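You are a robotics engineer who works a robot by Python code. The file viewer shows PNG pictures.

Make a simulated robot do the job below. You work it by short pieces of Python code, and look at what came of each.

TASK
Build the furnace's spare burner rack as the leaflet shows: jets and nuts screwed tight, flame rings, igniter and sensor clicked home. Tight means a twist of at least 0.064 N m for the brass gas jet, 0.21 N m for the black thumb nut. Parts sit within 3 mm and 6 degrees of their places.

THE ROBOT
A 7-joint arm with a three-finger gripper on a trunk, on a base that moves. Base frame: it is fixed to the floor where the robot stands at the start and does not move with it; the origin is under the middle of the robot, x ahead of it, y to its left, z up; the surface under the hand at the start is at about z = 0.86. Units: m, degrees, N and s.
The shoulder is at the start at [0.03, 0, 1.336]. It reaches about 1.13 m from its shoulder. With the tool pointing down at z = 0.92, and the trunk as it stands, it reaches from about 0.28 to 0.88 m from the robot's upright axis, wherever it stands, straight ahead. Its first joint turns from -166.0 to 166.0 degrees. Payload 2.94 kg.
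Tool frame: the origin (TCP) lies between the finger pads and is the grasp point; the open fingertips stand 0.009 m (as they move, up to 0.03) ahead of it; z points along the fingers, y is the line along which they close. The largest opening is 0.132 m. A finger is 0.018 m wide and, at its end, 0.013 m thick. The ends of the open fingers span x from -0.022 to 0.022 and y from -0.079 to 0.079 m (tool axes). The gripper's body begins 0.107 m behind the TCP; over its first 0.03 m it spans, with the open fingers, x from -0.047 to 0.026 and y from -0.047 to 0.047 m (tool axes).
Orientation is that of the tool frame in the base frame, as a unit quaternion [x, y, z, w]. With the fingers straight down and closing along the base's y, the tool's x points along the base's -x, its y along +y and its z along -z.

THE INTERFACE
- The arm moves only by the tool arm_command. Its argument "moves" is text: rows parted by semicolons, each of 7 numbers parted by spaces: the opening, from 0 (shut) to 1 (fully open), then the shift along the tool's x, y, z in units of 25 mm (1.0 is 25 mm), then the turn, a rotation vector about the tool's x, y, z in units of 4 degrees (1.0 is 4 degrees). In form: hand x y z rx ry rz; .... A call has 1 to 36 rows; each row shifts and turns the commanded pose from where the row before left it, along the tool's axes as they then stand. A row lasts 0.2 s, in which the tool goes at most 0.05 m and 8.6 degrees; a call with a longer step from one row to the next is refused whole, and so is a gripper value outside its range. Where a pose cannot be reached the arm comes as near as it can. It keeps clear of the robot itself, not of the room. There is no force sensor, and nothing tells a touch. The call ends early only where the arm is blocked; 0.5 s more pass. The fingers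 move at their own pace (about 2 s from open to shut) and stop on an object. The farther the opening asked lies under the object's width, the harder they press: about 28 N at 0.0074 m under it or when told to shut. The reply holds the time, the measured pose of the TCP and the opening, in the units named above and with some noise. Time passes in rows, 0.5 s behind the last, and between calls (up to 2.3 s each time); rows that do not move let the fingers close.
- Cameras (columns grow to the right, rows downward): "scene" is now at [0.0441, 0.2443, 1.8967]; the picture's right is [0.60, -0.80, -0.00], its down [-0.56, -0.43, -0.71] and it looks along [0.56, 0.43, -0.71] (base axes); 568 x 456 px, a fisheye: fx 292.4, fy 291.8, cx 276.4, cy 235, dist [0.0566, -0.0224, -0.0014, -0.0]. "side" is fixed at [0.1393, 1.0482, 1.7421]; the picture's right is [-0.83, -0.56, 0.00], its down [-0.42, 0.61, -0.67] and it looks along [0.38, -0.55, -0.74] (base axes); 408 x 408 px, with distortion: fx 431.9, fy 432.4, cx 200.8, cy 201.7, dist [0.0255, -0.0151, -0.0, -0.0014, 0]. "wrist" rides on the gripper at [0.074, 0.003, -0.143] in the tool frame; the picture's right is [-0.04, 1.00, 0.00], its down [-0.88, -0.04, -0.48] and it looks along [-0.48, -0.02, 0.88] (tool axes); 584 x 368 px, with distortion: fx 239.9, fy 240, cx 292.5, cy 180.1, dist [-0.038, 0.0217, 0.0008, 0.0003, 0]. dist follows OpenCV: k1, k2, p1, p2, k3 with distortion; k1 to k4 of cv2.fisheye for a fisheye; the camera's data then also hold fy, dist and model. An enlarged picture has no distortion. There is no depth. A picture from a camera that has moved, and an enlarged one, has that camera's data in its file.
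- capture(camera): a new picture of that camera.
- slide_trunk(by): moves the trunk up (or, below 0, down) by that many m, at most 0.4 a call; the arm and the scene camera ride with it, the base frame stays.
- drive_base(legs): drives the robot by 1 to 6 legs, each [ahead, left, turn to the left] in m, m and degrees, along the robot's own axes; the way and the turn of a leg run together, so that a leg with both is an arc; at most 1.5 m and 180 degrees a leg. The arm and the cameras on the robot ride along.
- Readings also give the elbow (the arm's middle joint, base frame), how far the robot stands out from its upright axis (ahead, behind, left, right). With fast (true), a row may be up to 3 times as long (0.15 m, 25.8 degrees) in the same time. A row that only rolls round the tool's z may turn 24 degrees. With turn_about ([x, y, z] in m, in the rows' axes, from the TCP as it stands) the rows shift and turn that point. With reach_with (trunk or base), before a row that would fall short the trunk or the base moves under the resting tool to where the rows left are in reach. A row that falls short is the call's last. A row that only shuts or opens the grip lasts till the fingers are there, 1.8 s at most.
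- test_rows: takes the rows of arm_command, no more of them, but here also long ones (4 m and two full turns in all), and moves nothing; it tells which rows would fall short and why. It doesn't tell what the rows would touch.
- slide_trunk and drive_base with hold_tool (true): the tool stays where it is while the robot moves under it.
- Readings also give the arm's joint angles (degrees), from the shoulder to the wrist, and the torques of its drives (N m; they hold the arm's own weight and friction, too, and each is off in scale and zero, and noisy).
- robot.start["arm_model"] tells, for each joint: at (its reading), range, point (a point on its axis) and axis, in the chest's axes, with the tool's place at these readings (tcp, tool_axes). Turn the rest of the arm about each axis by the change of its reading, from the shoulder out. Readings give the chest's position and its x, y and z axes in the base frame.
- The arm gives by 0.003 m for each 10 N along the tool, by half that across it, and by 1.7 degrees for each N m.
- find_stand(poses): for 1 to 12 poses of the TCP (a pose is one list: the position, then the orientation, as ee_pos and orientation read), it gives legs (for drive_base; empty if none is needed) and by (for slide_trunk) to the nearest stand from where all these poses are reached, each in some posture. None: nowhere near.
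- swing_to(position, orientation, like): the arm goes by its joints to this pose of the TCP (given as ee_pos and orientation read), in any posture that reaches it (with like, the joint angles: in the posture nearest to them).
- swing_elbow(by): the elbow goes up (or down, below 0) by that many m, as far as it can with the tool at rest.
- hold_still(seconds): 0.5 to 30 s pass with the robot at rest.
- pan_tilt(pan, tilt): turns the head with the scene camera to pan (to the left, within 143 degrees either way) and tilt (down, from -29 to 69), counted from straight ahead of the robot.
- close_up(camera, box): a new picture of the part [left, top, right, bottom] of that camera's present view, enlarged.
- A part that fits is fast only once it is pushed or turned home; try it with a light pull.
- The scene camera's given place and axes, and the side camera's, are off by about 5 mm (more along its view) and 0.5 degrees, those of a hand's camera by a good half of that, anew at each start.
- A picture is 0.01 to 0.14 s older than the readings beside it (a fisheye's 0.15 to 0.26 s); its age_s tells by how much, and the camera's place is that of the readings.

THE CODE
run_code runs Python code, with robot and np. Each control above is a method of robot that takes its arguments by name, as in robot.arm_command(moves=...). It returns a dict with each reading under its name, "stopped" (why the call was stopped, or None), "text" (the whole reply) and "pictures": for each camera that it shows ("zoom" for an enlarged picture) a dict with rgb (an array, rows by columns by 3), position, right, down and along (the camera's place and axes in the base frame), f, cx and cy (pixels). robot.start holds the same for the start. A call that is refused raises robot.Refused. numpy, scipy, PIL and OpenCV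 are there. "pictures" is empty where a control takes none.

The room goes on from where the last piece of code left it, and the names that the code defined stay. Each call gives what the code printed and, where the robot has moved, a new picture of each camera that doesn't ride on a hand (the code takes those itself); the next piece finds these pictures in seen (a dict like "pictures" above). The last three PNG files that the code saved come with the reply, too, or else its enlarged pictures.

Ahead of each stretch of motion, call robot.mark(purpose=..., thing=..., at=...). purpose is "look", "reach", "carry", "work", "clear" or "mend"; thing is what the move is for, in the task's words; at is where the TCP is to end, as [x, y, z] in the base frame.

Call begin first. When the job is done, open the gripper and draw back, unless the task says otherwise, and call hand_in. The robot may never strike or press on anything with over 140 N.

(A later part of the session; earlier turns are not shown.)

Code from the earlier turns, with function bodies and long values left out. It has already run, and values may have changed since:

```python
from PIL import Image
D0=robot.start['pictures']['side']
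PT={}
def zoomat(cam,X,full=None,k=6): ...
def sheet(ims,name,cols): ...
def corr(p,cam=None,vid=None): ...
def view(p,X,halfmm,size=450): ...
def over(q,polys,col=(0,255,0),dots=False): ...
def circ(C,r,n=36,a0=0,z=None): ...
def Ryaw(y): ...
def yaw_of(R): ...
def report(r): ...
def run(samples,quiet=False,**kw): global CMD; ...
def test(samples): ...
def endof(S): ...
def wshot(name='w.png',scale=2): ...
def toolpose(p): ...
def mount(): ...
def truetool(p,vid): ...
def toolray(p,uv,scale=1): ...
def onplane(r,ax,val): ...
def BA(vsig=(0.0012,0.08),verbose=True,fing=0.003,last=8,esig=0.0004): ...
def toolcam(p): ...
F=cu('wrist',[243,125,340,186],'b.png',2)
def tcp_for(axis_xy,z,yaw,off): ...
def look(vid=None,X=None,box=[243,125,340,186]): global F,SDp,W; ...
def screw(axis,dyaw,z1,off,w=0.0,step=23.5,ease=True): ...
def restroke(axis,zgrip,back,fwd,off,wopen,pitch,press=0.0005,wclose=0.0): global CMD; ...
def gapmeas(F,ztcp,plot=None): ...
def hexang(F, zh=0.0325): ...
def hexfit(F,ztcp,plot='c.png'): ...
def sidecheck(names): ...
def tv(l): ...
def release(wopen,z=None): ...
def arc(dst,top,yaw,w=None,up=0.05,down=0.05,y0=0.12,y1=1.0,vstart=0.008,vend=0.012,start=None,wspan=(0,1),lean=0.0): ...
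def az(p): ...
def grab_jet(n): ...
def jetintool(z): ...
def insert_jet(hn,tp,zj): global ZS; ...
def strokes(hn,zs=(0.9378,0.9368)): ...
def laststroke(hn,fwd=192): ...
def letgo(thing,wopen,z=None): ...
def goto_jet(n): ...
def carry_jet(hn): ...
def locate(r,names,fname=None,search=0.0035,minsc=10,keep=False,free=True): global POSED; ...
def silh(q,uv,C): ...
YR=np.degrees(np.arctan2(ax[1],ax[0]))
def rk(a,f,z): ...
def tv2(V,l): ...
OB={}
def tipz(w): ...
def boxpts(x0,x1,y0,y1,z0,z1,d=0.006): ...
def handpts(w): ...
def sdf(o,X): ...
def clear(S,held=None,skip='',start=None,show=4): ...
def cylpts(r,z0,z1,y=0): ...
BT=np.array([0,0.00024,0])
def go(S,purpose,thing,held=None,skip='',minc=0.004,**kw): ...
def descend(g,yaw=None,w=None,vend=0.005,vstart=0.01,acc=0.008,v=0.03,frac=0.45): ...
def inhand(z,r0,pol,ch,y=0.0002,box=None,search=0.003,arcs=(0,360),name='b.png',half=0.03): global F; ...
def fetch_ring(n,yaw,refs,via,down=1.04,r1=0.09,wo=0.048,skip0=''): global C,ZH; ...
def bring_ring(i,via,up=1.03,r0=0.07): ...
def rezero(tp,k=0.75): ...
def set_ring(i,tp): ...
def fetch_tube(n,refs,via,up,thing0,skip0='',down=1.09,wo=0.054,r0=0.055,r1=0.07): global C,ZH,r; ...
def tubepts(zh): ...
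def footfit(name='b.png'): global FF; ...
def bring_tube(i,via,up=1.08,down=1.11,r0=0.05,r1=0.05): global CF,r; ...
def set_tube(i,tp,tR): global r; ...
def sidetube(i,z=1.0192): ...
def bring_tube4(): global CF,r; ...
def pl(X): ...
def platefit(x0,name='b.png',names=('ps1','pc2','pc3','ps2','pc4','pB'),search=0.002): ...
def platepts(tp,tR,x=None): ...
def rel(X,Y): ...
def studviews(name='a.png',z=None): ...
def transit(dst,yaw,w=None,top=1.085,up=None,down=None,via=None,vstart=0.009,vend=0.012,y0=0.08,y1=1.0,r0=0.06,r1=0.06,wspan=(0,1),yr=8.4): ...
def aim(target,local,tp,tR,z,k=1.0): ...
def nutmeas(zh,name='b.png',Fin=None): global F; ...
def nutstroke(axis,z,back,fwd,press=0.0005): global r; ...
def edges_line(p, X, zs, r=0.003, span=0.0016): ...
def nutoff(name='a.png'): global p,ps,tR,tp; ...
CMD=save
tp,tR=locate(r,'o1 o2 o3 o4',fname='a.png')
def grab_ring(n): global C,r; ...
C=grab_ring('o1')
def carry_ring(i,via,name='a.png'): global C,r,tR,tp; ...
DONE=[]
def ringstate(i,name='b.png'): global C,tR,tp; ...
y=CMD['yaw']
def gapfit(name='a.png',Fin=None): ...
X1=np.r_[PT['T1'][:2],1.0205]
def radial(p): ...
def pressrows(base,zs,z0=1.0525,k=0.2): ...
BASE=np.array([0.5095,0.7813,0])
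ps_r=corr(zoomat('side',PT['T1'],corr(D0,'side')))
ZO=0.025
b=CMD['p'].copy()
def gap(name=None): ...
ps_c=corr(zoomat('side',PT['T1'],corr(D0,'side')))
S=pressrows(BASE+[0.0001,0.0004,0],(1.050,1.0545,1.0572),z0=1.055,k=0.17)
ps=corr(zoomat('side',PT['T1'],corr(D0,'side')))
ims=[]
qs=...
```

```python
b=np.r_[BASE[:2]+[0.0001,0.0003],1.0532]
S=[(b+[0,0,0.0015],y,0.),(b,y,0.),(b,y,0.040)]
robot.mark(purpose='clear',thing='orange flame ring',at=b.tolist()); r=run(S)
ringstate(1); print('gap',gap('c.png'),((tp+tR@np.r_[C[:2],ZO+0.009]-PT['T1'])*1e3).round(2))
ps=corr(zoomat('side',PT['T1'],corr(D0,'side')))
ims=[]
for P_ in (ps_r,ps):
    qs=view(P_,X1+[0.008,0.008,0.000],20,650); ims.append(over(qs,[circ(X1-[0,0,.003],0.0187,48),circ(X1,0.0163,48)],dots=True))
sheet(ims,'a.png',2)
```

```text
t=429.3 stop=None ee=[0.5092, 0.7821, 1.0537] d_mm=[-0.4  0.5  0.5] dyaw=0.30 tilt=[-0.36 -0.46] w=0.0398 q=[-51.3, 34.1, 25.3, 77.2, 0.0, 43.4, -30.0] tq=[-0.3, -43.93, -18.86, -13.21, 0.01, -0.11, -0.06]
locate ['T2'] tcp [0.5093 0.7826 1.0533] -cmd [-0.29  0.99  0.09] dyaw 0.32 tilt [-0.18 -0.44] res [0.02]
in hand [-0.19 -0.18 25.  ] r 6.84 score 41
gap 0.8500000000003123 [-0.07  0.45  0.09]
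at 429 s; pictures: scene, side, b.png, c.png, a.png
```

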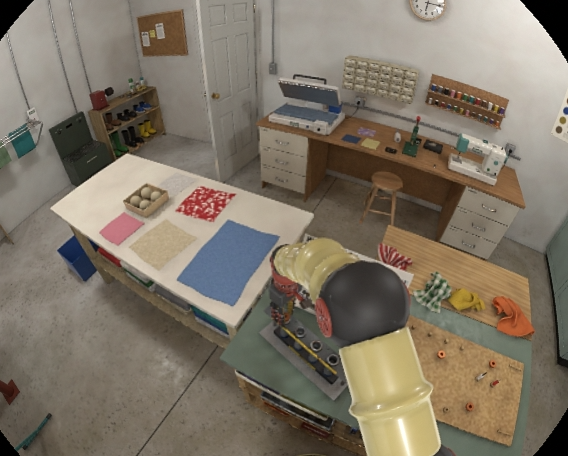

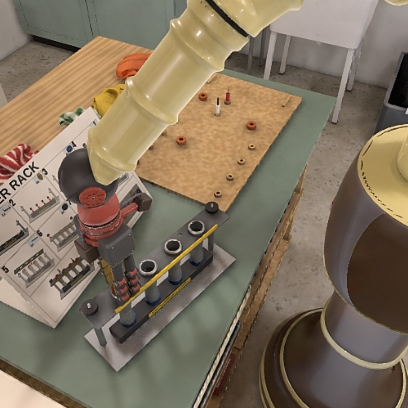

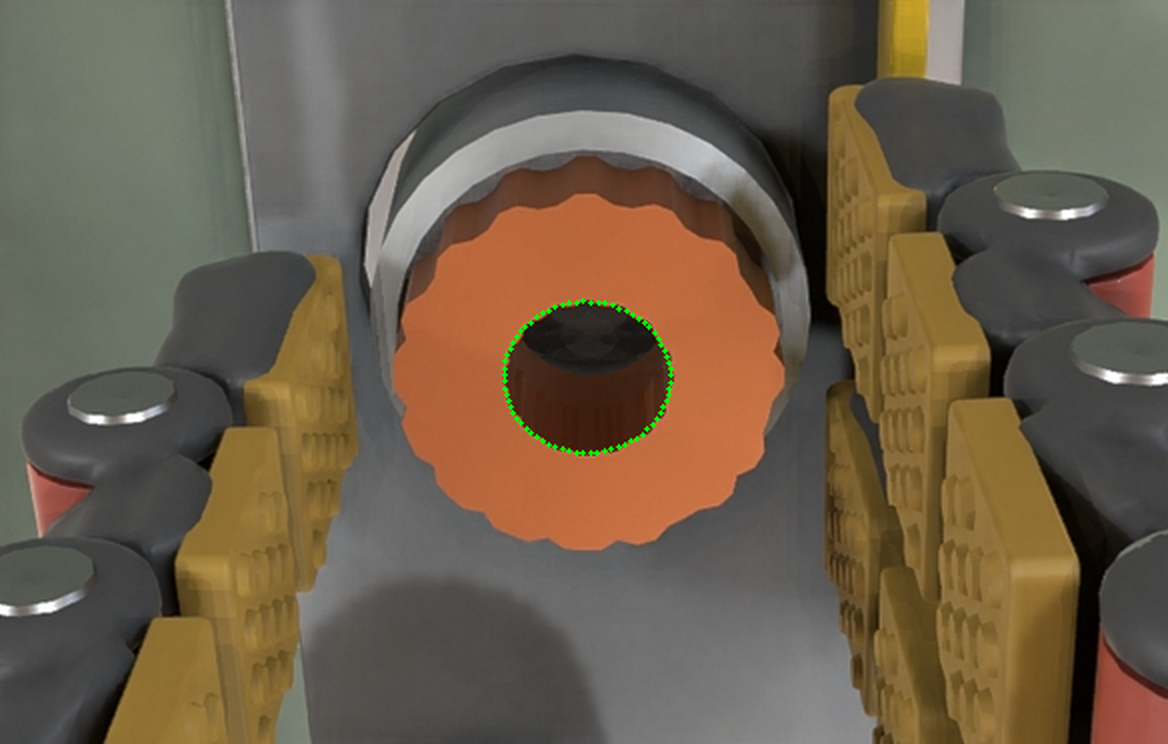

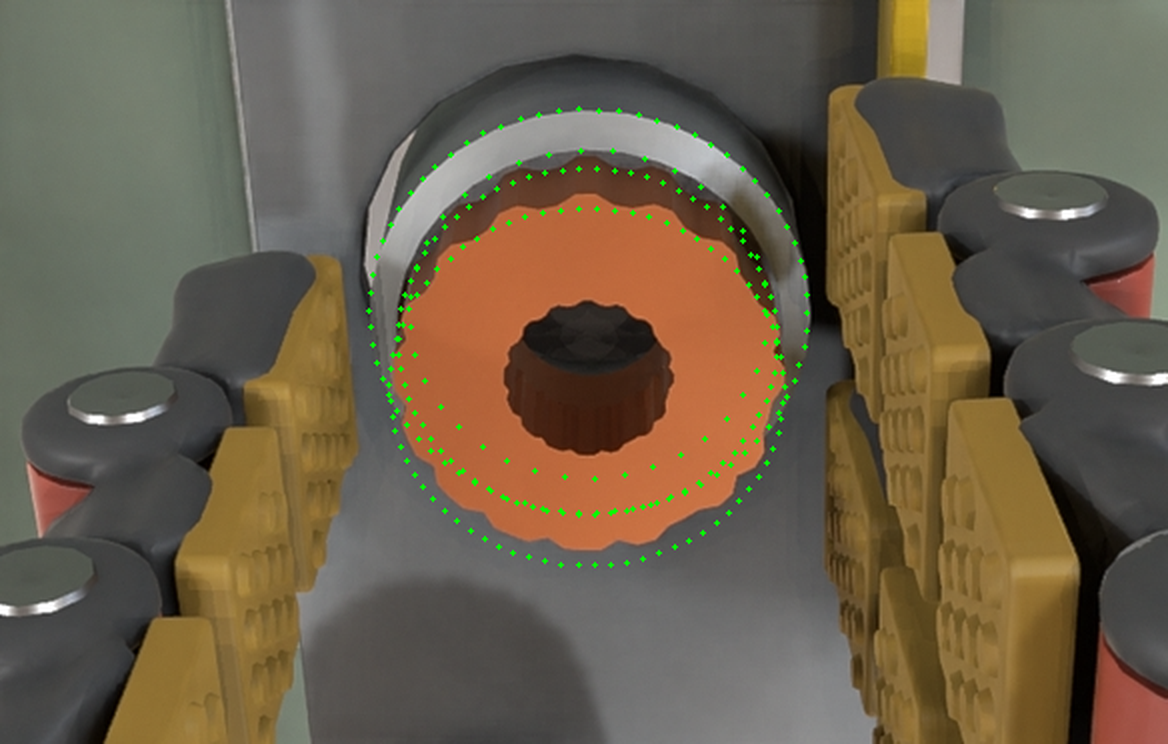

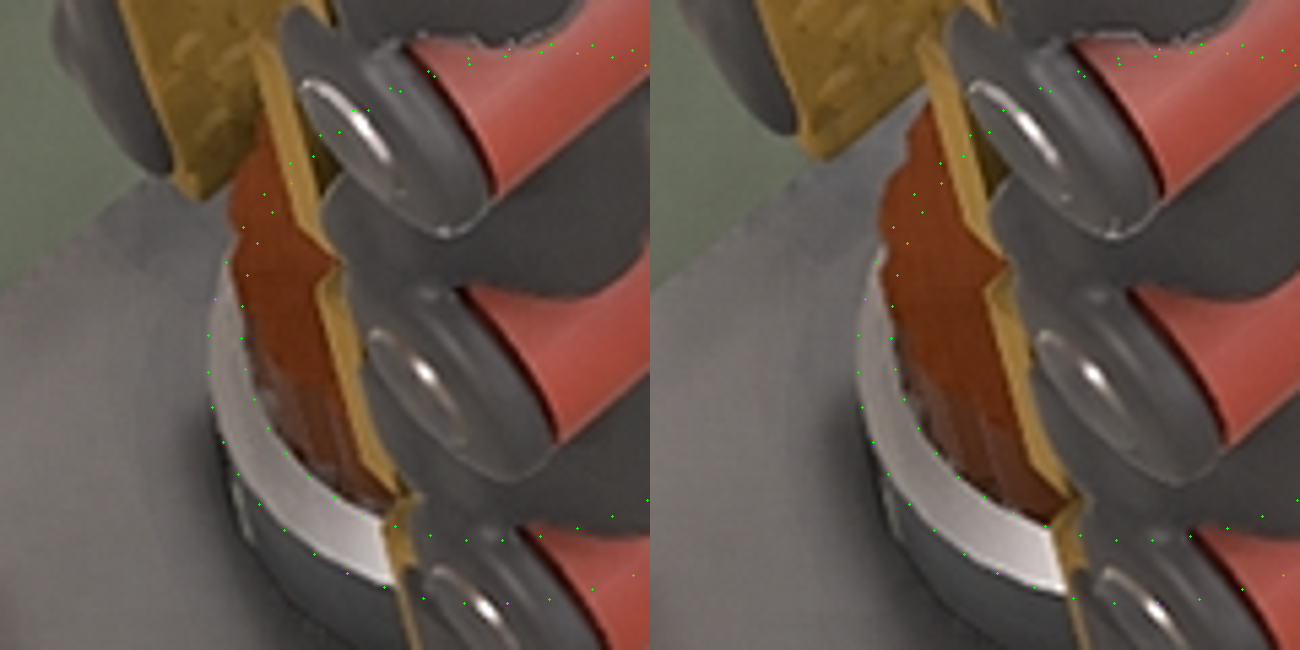

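```python
def ringdone(i):
    DONE.append(f'T{i}'); PT[f'o{4+i}']=np.r_[PT[f'T{i}'][:2],1.0292]; OB[f'F{i}']=('c',*PT[f'T{i}'][:2],0.016,1.0295)
ringdone(1)
ZG=0.9100
RING=(0.031,np.vstack([cylpts(0.0165,0.025,0.034),cylpts(0.0125,0.034,0.041)]))
def to_ring(n,via,skip,yw=None):
    global r,tp,tR
    yw=yw or YR
    hv=tcp_for(PT[n],0.945,yw,BT)
    S=transit(hv,yw,w=0.046,up=1.115,down=1.04,via=via,r0=0.04,r1=0.06,wspan=(0.25,1),vend=0.008)
    r=go(S,'reach','orange flame ring',skip=skip)
    tp,tR=locate(r,' '.join(k for k in ['o1','o2','o3','o4'] if k in OB),fname='a.png')
    print('ring in tool', (tR.T@(PT[n]-tp)*1000).round(2))
to_ring('o2',[[0.585,0.52,1.115]],'F1 T1')
assert np.linalg.norm((tR.T@(PT['o2']-tp))[:2])<0.004
C=grab_ring('o2')
```

```text
clearance mm: [('lip', np.float64(10.7), 0), ('plate', np.float64(20.7), 0), ('o2', np.float64(30.5), 18), ('T2', np.float64(33.8), 0)]
t=434.1 stop=None ee=[0.7766, 0.2299, 0.9457] d_mm=[1.5 1.7 0.7] dyaw=0.05 tilt=[-0.1  -0.24] w=0.0458 q=[3.2, 45.4, 27.5, 69.2, -0.2, 37.7, -84.4] tq=[-1.32, -48.31, -19.1, -12.25, -0.26, -0.12, 0.08]
locate ['o2'] tcp [0.7757 0.2298 0.9453] -cmd [0.53 1.55 0.35] dyaw 0.30 tilt [-0.15 -0.34] res [0.01]
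ring in tool [ 1.23  0.43 60.24]
clearance mm: [('peg3', np.float64(21.3), 2), ('peg4', np.float64(59.3), 2), ('peg2', np.float64(63.4), 2), ('peg1', np.float64(126.3), 4)]
t=436.1 stop=None ee=[0.7755, 0.2295, 0.9117] d_mm=[0.7 2.3 1.7] dyaw=0.05 tilt=[-0.01 -0.16] w=0.0306 q=[3.4, 48.7, 28.1, 67.4, -0.2, 35.5, -84.5] tq=[-0.68, -48.29, -18.01, -11.54, -0.16, -0.06, -0.04]
in hand [-0.01  0.16 25.  ] r 6.81 score 29
at 436 s; pictures: scene, side, a.png, b.png
```

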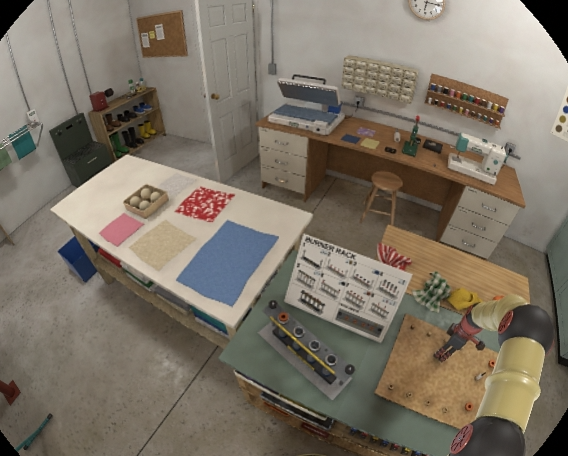

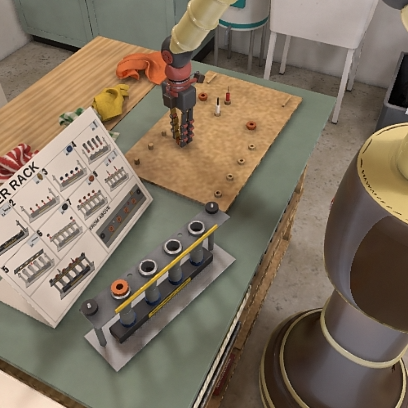

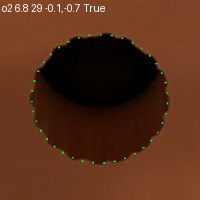

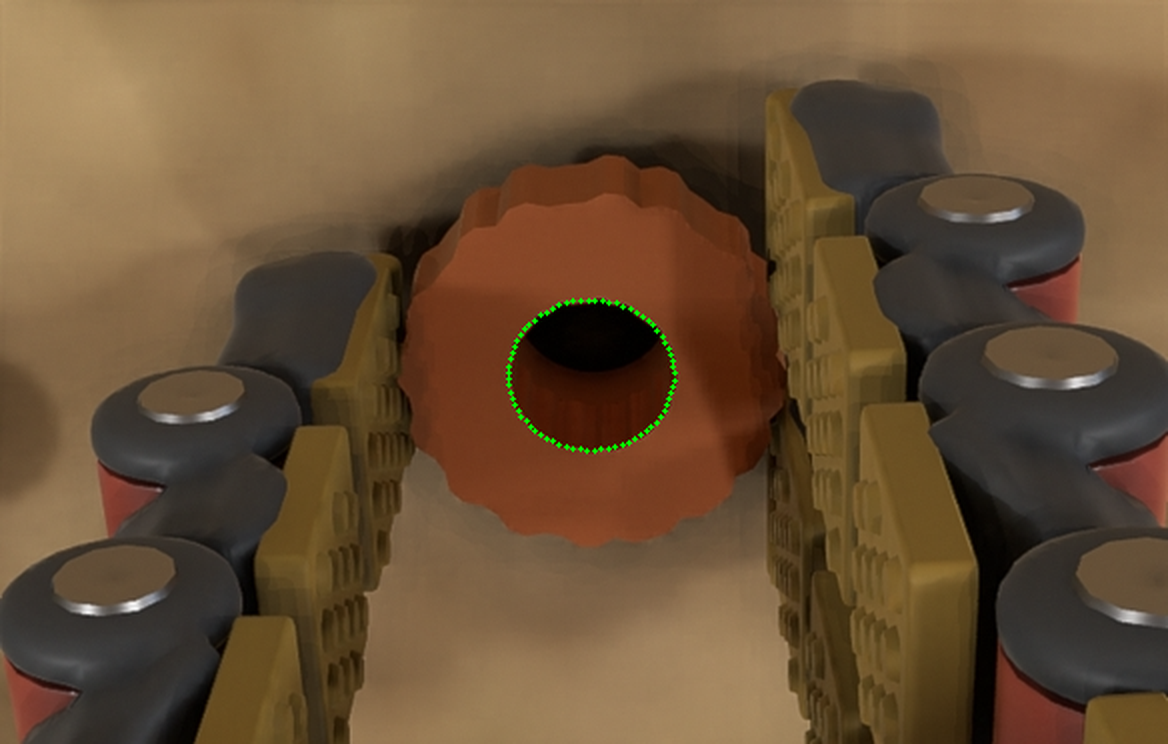

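```python
def marks(i): return ' '.join([n for n in ['T1','T2','T3','T4'] if n not in DONE+[f'T{i}']]+['o'+str(4+int(n[1])) for n in DONE])
def carry_ring(i,via,name='a.png'):
    global r,tp,tR,C
    hv=tcp_for(PT[f'T{i}'],1.072,YR,C)
    S=transit(hv,YR,up=1.045,down=1.113,via=via,r0=0.07,r1=0.035,vend=0.006)
    r=go(S,'carry','orange flame ring',held=RING,minc=0.006)
    tp,tR=locate(r,marks(i),fname=name)
    C=inhand(ZO,0.00675,1,'r')
    print('spigot end - tube top',((tp+tR@np.r_[C[:2],ZO+0.016]-PT[f'T{i}'])*1e3).round(2))
carry_ring(2,[[0.585,0.49,1.115]]); wshot('w.png')
```

```text
clearance mm: [('T2', np.float64(11.0), 18), ('lip', np.float64(20.1), 18), ('plate', np.float64(24.0), 18), ('peg3', np.float64(30.1), 0)]
t=440.9 stop=None ee=[0.4993, 0.7113, 1.0715] d_mm=[-0.1 -1.  -0.5] dyaw=0.21 tilt=[-0.01 -0.16] w=0.0306 q=[-48.0, 24.2, 30.3, 86.0, 0.0, 39.4, -33.3] tq=[0.02, -39.7, -18.35, -12.43, -0.06, -0.1, -0.12]
locate ['T3', 'o5'] tcp [0.4994 0.7135 1.0708] -cmd [ 0.03  1.18 -1.17] dyaw 0.28 tilt [-0.11 -0.22] res [0.05 0.03]
in hand [-0.02  0.17 25.  ] r 6.81 score 37
spigot end - tube top [-0.06  1.04 10.63]
at 441 s; pictures: scene, side, a.png, b.png, w.png
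```

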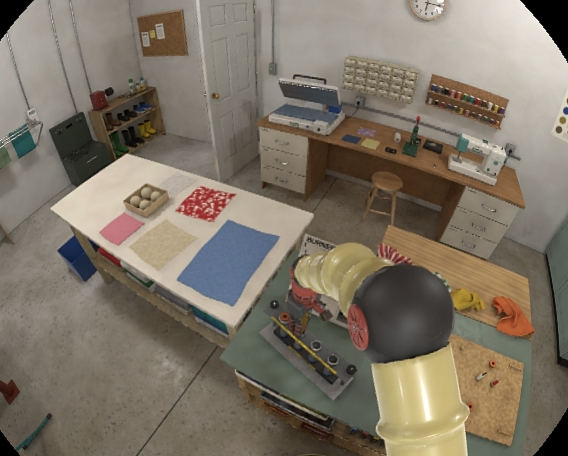

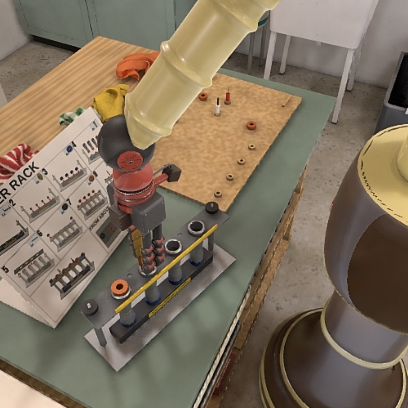

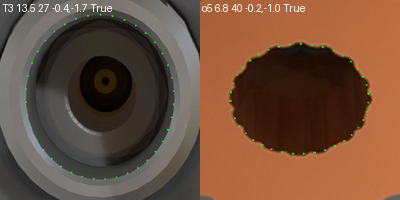

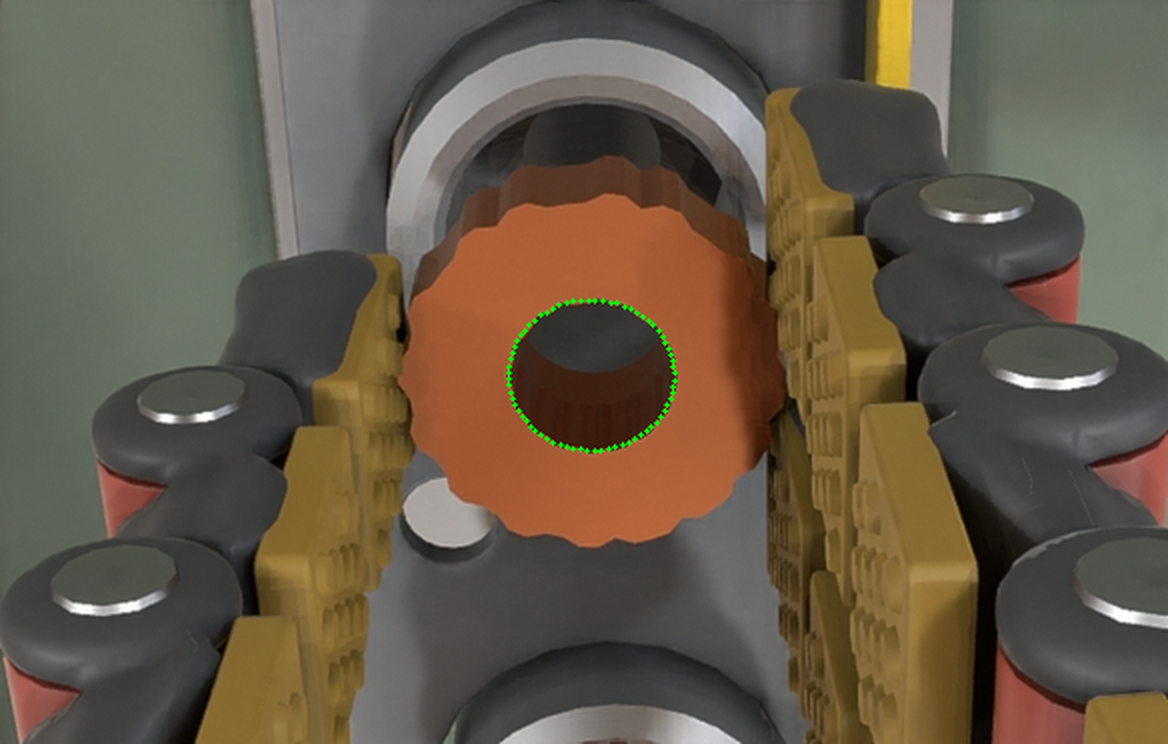

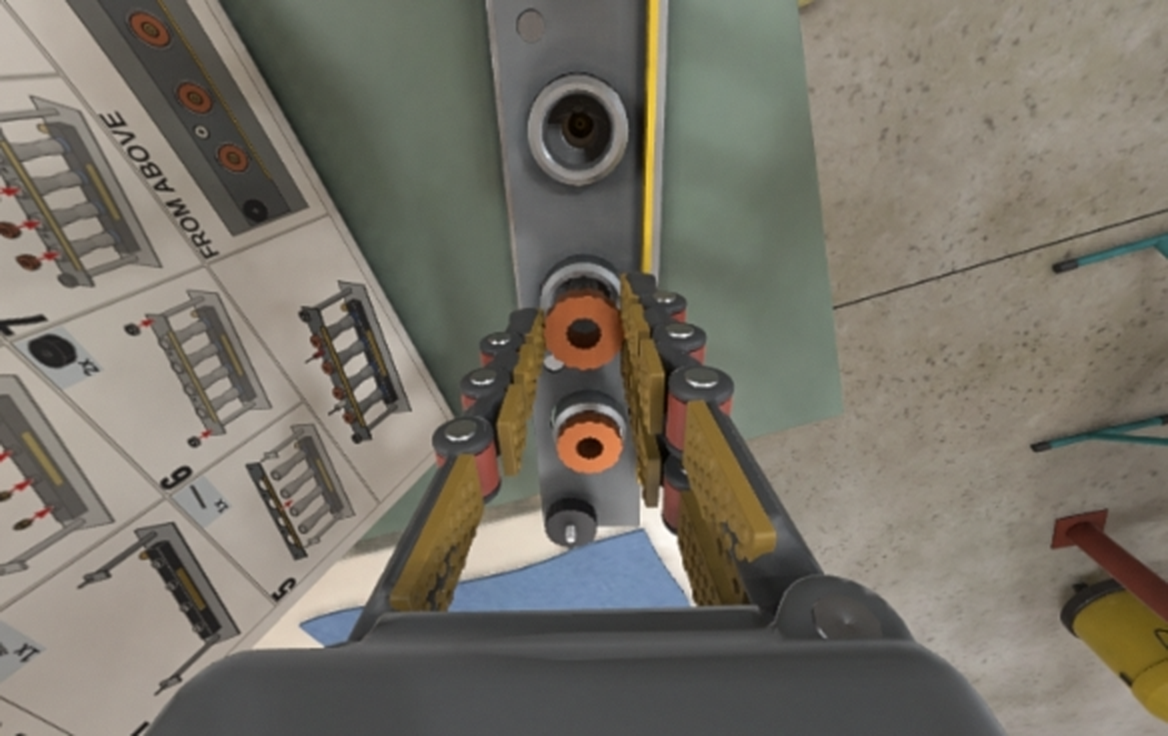

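```python
full=POSED(wshot(None)); G2A=POSED(zoomat('wrist',PT['g2'],full))
def press_ring(i,k=1.1):
    global r,tp,tR,C,BASE,y
    T=PT[f'T{i}']; X=np.r_[T[:2],1.0205]; y=CMD['yaw']
    BASE=aim(T,np.r_[C[:2],ZO+0.014],tp,tR,1.0192,k=k)
    S=pressrows(BASE,(1.0675,1.0625,1.0585,1.055,1.0515,1.048,1.0455),z0=1.055,k=0.17)
    r=go(S,'work','orange flame ring',held=RING,skip=f'T{i} plate lip',minc=0.003)
    ringstate(i); g0=gap(); print('pressed: gap %.2f'%g0,((tp+tR@np.r_[C[:2],ZO+0.009]-T)*1e3).round(2)); z0=tp[2]; Fa=F
    pa=corr(zoomat('side',T,corr(D0,'side')))
    S=pressrows(BASE+[0.0001,0.0002,0],(1.050,1.0545,1.0570),z0=1.055,k=0.17)
    robot.mark(purpose='work',thing='orange flame ring',at=S[-1][0].tolist()); r=run(S)
    ringstate(i); g1=gap(); print('pulled: gap %.2f'%g1,((tp+tR@np.r_[C[:2],ZO+0.009]-T)*1e3).round(2),'rise %.1f'%((tp[2]-z0)*1e3))
    pb=corr(zoomat('side',T,corr(D0,'side')))
    ims=[over(view(P_,X+[0.004,0.004,0.000],26,584),[circ(X-[0,0,.003],0.0187,48),circ(X,0.0163,48)],dots=True) for P_ in (pa,pb)]
    sheet(ims,'a.png',2); sheet([Image.fromarray(f_['rgb']) for f_ in (Fa,F)],'c.png',2)
press_ring(2)
```

```text
clearance mm: [('T3', np.float64(29.0), 6), ('T1', np.float64(32.9), 3), ('F1', np.float64(35.3), 6), ('k2', np.float64(83.5), 6)]
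t=442.6 stop=None ee=[0.4988, 0.7121, 1.0541] d_mm=[0.5 2.2 8.6] dyaw=0.37 tilt=[0.19 0.31] w=0.0306 q=[-47.8, 25.7, 31.1, 85.4, 0.2, 37.4, -33.6] tq=[-0.17, -27.27, -11.29, -8.3, -0.19, -0.33, 0.08]
locate ['T3', 'o5'] tcp [0.4995 0.7124 1.053 ] -cmd [1.15 2.44 7.52] dyaw 0.29 tilt [0.18 0.1 ] res [0.03 0.03]
in hand [-0.67  0.14 25.  ] r 6.83 score 39
pressed: gap 1.00 [ 0.35  0.8  -0.18]
t=443.7 stop=None ee=[0.4995, 0.7131, 1.0569] d_mm=[-0.   1.8 -0.1] dyaw=0.21 tilt=[-0.16  0.01] w=0.0306 q=[-47.9, 25.2, 31.0, 85.7, 0.0, 38.0, -33.4] tq=[-1.08, -40.89, -18.18, -12.9, -0.22, -0.18, 0.08]
locate ['T3', 'o5'] tcp [0.4997 0.7121 1.0561] -cmd [ 0.22  0.71 -0.92] dyaw 0.27 tilt [-0.08 -0.27] res [0.03 0.02]
in hand [-0.76  0.14 25.  ] r 6.84 score 38
pulled: gap 1.10 [0.46 0.35 2.88] rise 3.1
at 444 s; pictures: scene, side, x.png, a.png, c.png
```

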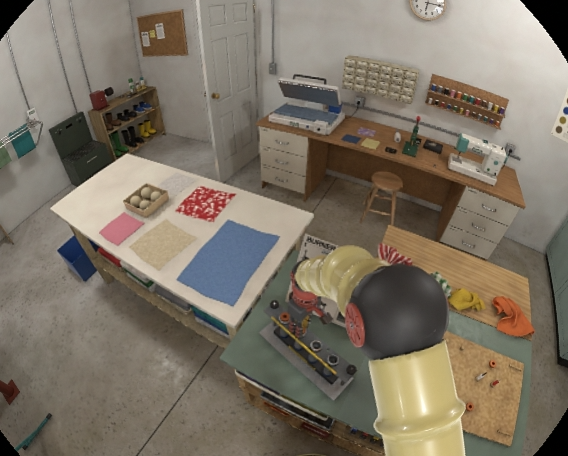

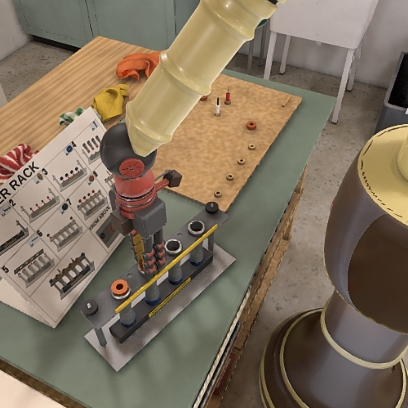

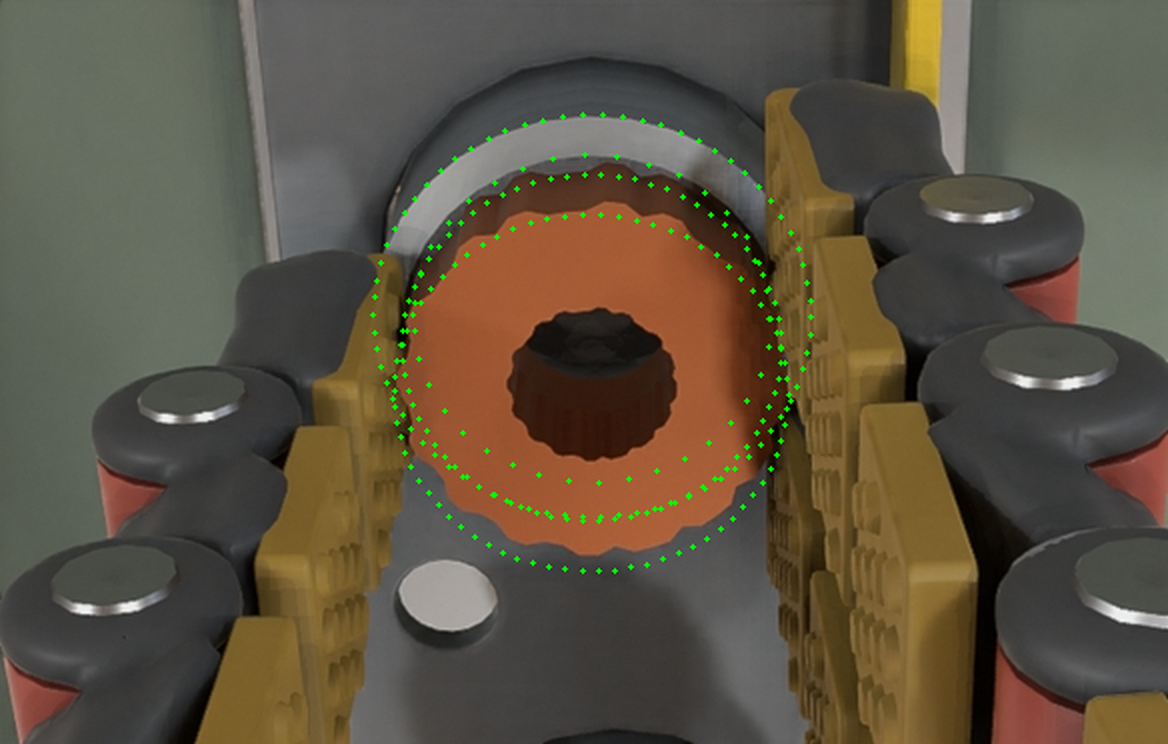

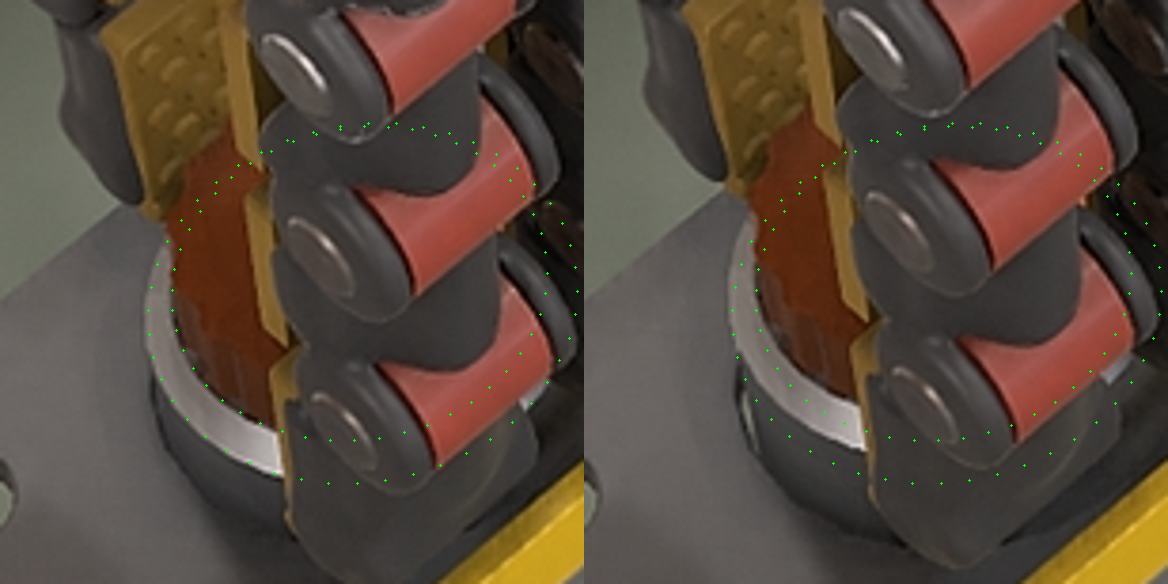

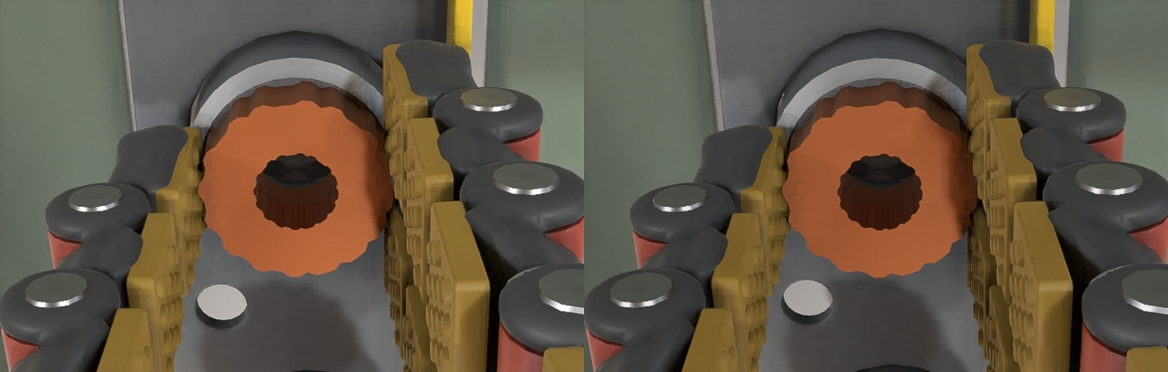

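```python
def setdown(i,z):
    global r
    b=np.r_[BASE[:2]+[0.0001,0.0002],z]
    S=[(b+[0,0,0.0015],y,0.),(b,y,0.),(b,y,0.040)]
    robot.mark(purpose='clear',thing='orange flame ring',at=b.tolist()); r=run(S)
    ringstate(i); print('gap %.2f'%gap(),((tp+tR@np.r_[C[:2],ZO+0.009]-PT[f'T{i}'])*1e3).round(2))
    X=np.r_[PT[f'T{i}'][:2],1.0205]; pb=corr(zoomat('side',X,corr(D0,'side')))
    over(view(pb,X+[0.004,0.004,0.000],26,584),[circ(X-[0,0,.003],0.0187,48),circ(X,0.0163,48)],dots=True).save('c.png')
    ringdone(i)
setdown(2,1.0526)
to_ring('o3',[[0.555,0.45,1.115]],'F2 T2')
assert np.linalg.norm((tR.T@(PT['o3']-tp))[:2])<0.004
ZG=0.9102
C=grab_ring('o3')
```

```text
t=444.9 stop=None ee=[0.4999, 0.7125, 1.0528] d_mm=[0.4 1.2 0.2] dyaw=0.21 tilt=[-0.1  -0.24] w=0.0397 q=[-47.9, 25.7, 31.0, 85.4, 0.0, 37.9, -33.3] tq=[0.13, -40.71, -18.49, -11.62, -0.01, -0.16, -0.09]
locate ['T3', 'o5'] tcp [0.4996 0.713  1.0524] -cmd [ 0.08  1.65 -0.15] dyaw 0.32 tilt [-0.18 -0.51] res [0.07 0.07]
in hand [-0.18  0.56 25.  ] r 6.88 score 39
gap 1.20 [-0.24  0.63 -0.75]
clearance mm: [('lip', np.float64(9.9), 0), ('plate', np.float64(19.9), 0), ('o3', np.float64(30.5), 20), ('T3', np.float64(32.4), 0)]
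t=450.1 stop=None ee=[0.6361, 0.0408, 0.9445] d_mm=[ 2.6 -0.7 -0.5] dyaw=0.37 tilt=[-0.17 -0.15] w=0.0461 q=[22.9, 33.2, 36.5, 82.4, -0.1, 27.8, -104.1] tq=[-0.98, -42.47, -17.63, -10.18, -0.11, -0.24, 0.07]
locate ['o3', 'o4'] tcp [0.6355 0.0415 0.9444] -cmd [ 1.97  0.06 -0.59] dyaw 0.29 tilt [-0.16 -0.15] res [0.06 0.05]
ring in tool [ 0.17  2.04 59.31]
clearance mm: [('hold4', np.float64(49.2), 2), ('ighold', np.float64(74.9), 2), ('ig', np.float64(75.5), 1), ('igpin', np.float64(79.5), 0)]
t=452.7 stop=None ee=[0.6353, 0.0426, 0.9105] d_mm=[3.3 1.1 0.3] dyaw=0.21 tilt=[-0.17 -0.15] w=0.0308 q=[22.9, 36.5, 37.4, 80.6, -0.2, 25.4, -104.0] tq=[-1.09, -42.5, -16.51, -9.2, -0.15, -0.11, 0.02]
in hand [-0.2  -0.07 25.  ] r 6.84 score 28
at 453 s; pictures: scene, side, c.png, a.png, b.png
```

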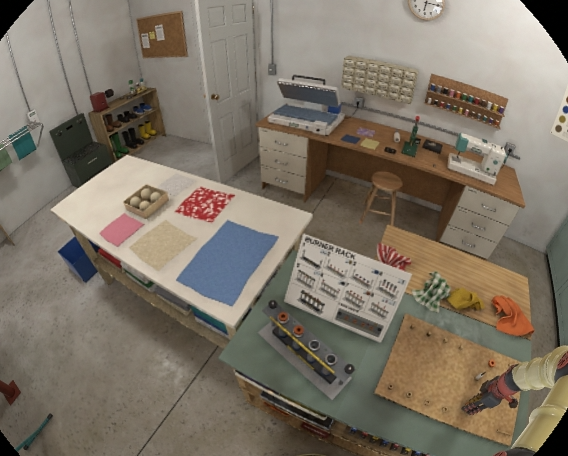

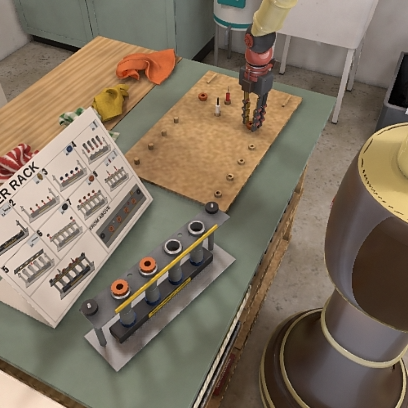

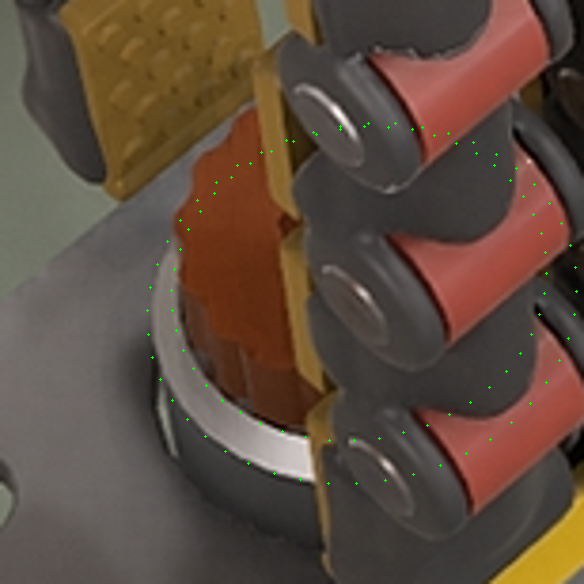

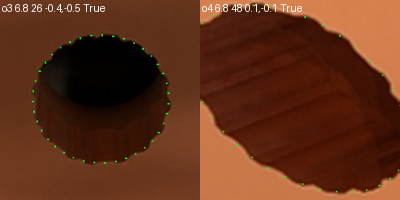

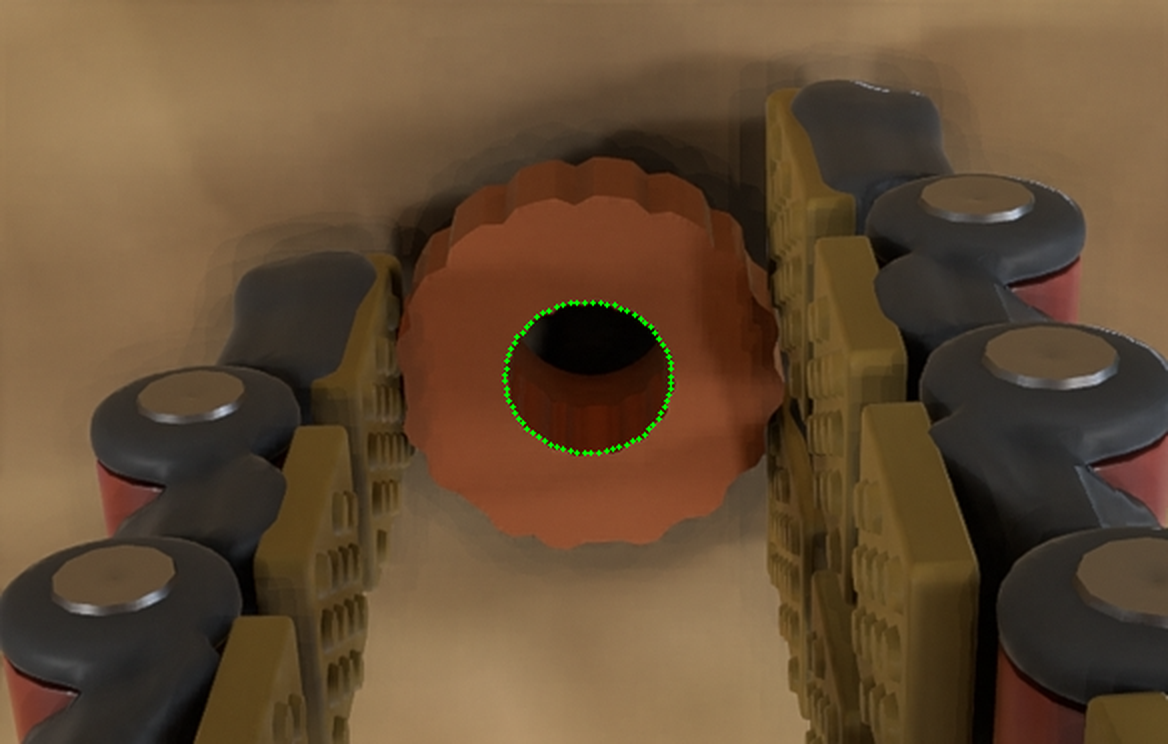

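```python
carry_ring(3,[[0.545,0.42,1.115]]); wshot('w.png')
full=POSED(wshot(None)); G2B=POSED(zoomat('wrist',PT['g2'],full))
```

```text
clearance mm: [('T3', np.float64(11.0), 19), ('lip', np.float64(19.7), 19), ('plate', np.float64(24.0), 19), ('F2', np.float64(36.4), 19)]
t=457.9 stop=None ee=[0.4874, 0.644, 1.0717] d_mm=[-0.8  0.5 -0.3] dyaw=0.21 tilt=[-0.26 -0.22] w=0.0308 q=[-43.9, 16.6, 34.7, 93.5, 0.1, 35.1, -37.4] tq=[-1.27, -35.01, -17.61, -12.37, -0.16, -0.12, -0.01]
locate ['T4', 'o5', 'o6'] tcp [0.4884 0.6444 1.0713] -cmd [ 0.13  0.92 -0.68] dyaw 0.36 tilt [-0.17 -0.21] res [0.02 0.12 0.16]
in hand [-0.23 -0.07 25.  ] r 6.85 score 37
spigot end - tube top [-0.    0.79 11.12]
at 458 s; pictures: scene, side, a.png, b.png, w.png
```

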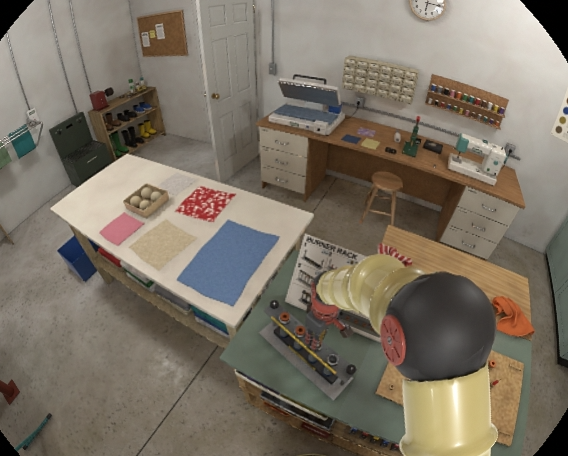

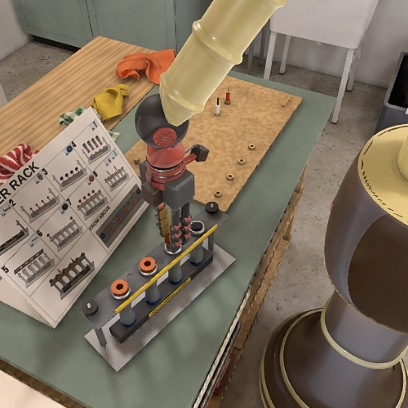

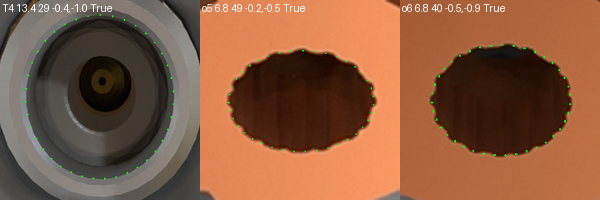

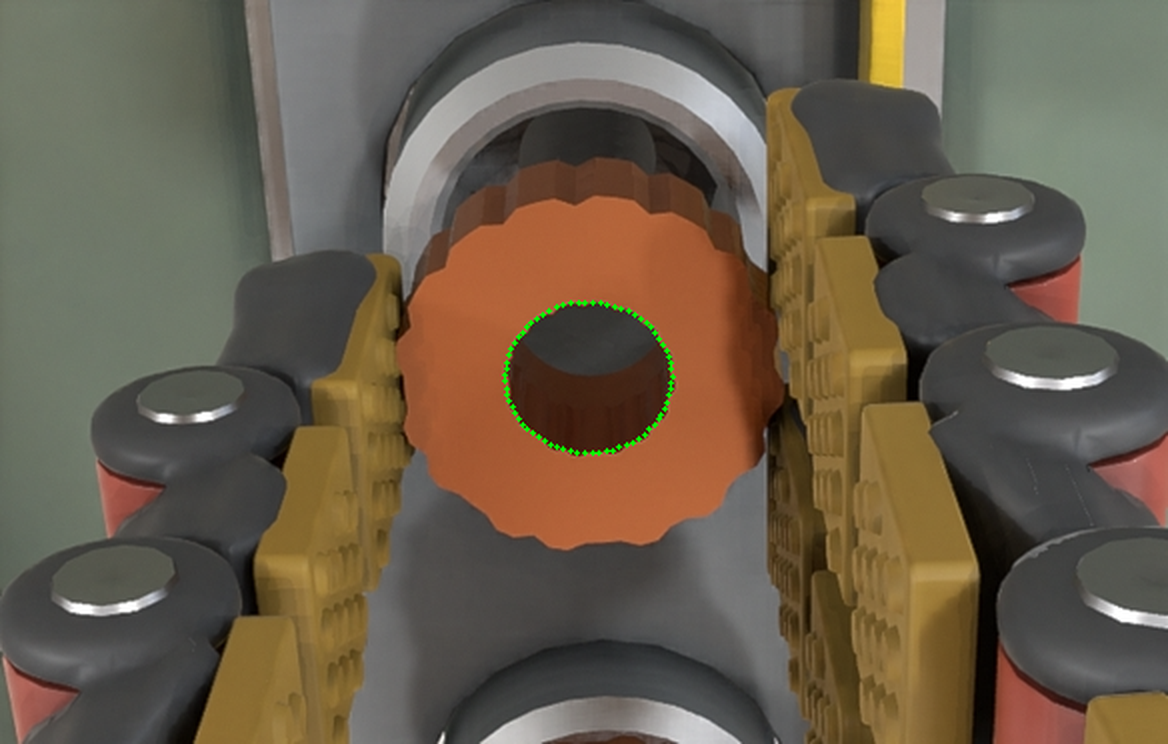

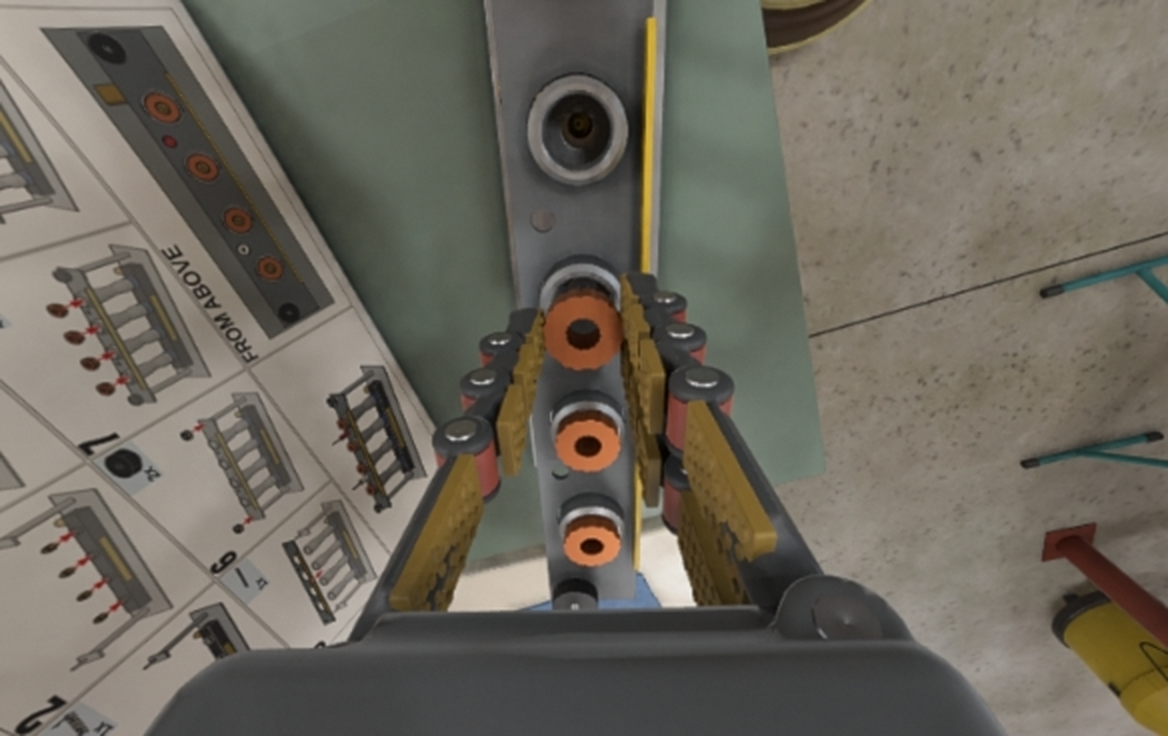

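```python
press_ring(3,k=1.2)
```

```text
clearance mm: [('T4', np.float64(29.7), 6), ('T2', np.float64(32.6), 3), ('F2', np.float64(34.7), 6), ('k3', np.float64(83.5), 6)]
t=459.5 stop=None ee=[0.4881, 0.6432, 1.0535] d_mm=[1.  1.8 8. ] dyaw=0.37 tilt=[0. 0.] w=0.0308 q=[-43.9, 18.4, 35.6, 92.7, -0.1, 33.2, -37.4] tq=[-1.22, -24.38, -11.03, -6.62, -0.02, -0.21, -0.09]
locate ['T4', 'o5', 'o6'] tcp [0.4889 0.6435 1.0525] -cmd [1.88 2.14 7.03] dyaw 0.36 tilt [ 0.03 -0.21] res [0.02 0.1  0.14]
in hand [-0.41 -0.11 25.  ] r 6.88 score 38
pressed: gap 0.90 [ 0.79  0.14 -0.67]
t=460.6 stop=None ee=[0.4873, 0.6438, 1.0576] d_mm=[-1.   1.1  0.6] dyaw=0.21 tilt=[-0.25 -0.06] w=0.0308 q=[-43.9, 17.8, 35.4, 93.1, 0.1, 33.6, -37.4] tq=[0.55, -35.97, -17.91, -11.52, -0.21, -0.2, -0.08]
locate ['T4', 'o5', 'o6'] tcp [0.4892 0.6436 1.0564] -cmd [ 0.9   0.87 -0.56] dyaw 0.34 tilt [-0.21 -0.35] res [0.01 0.11 0.14]
in hand [-0.44 -0.11 25.  ] r 6.88 score 38
pulled: gap 0.95 [0.94 0.14 3.24] rise 3.9
at 461 s; pictures: scene, side, x.png, a.png, c.png
```

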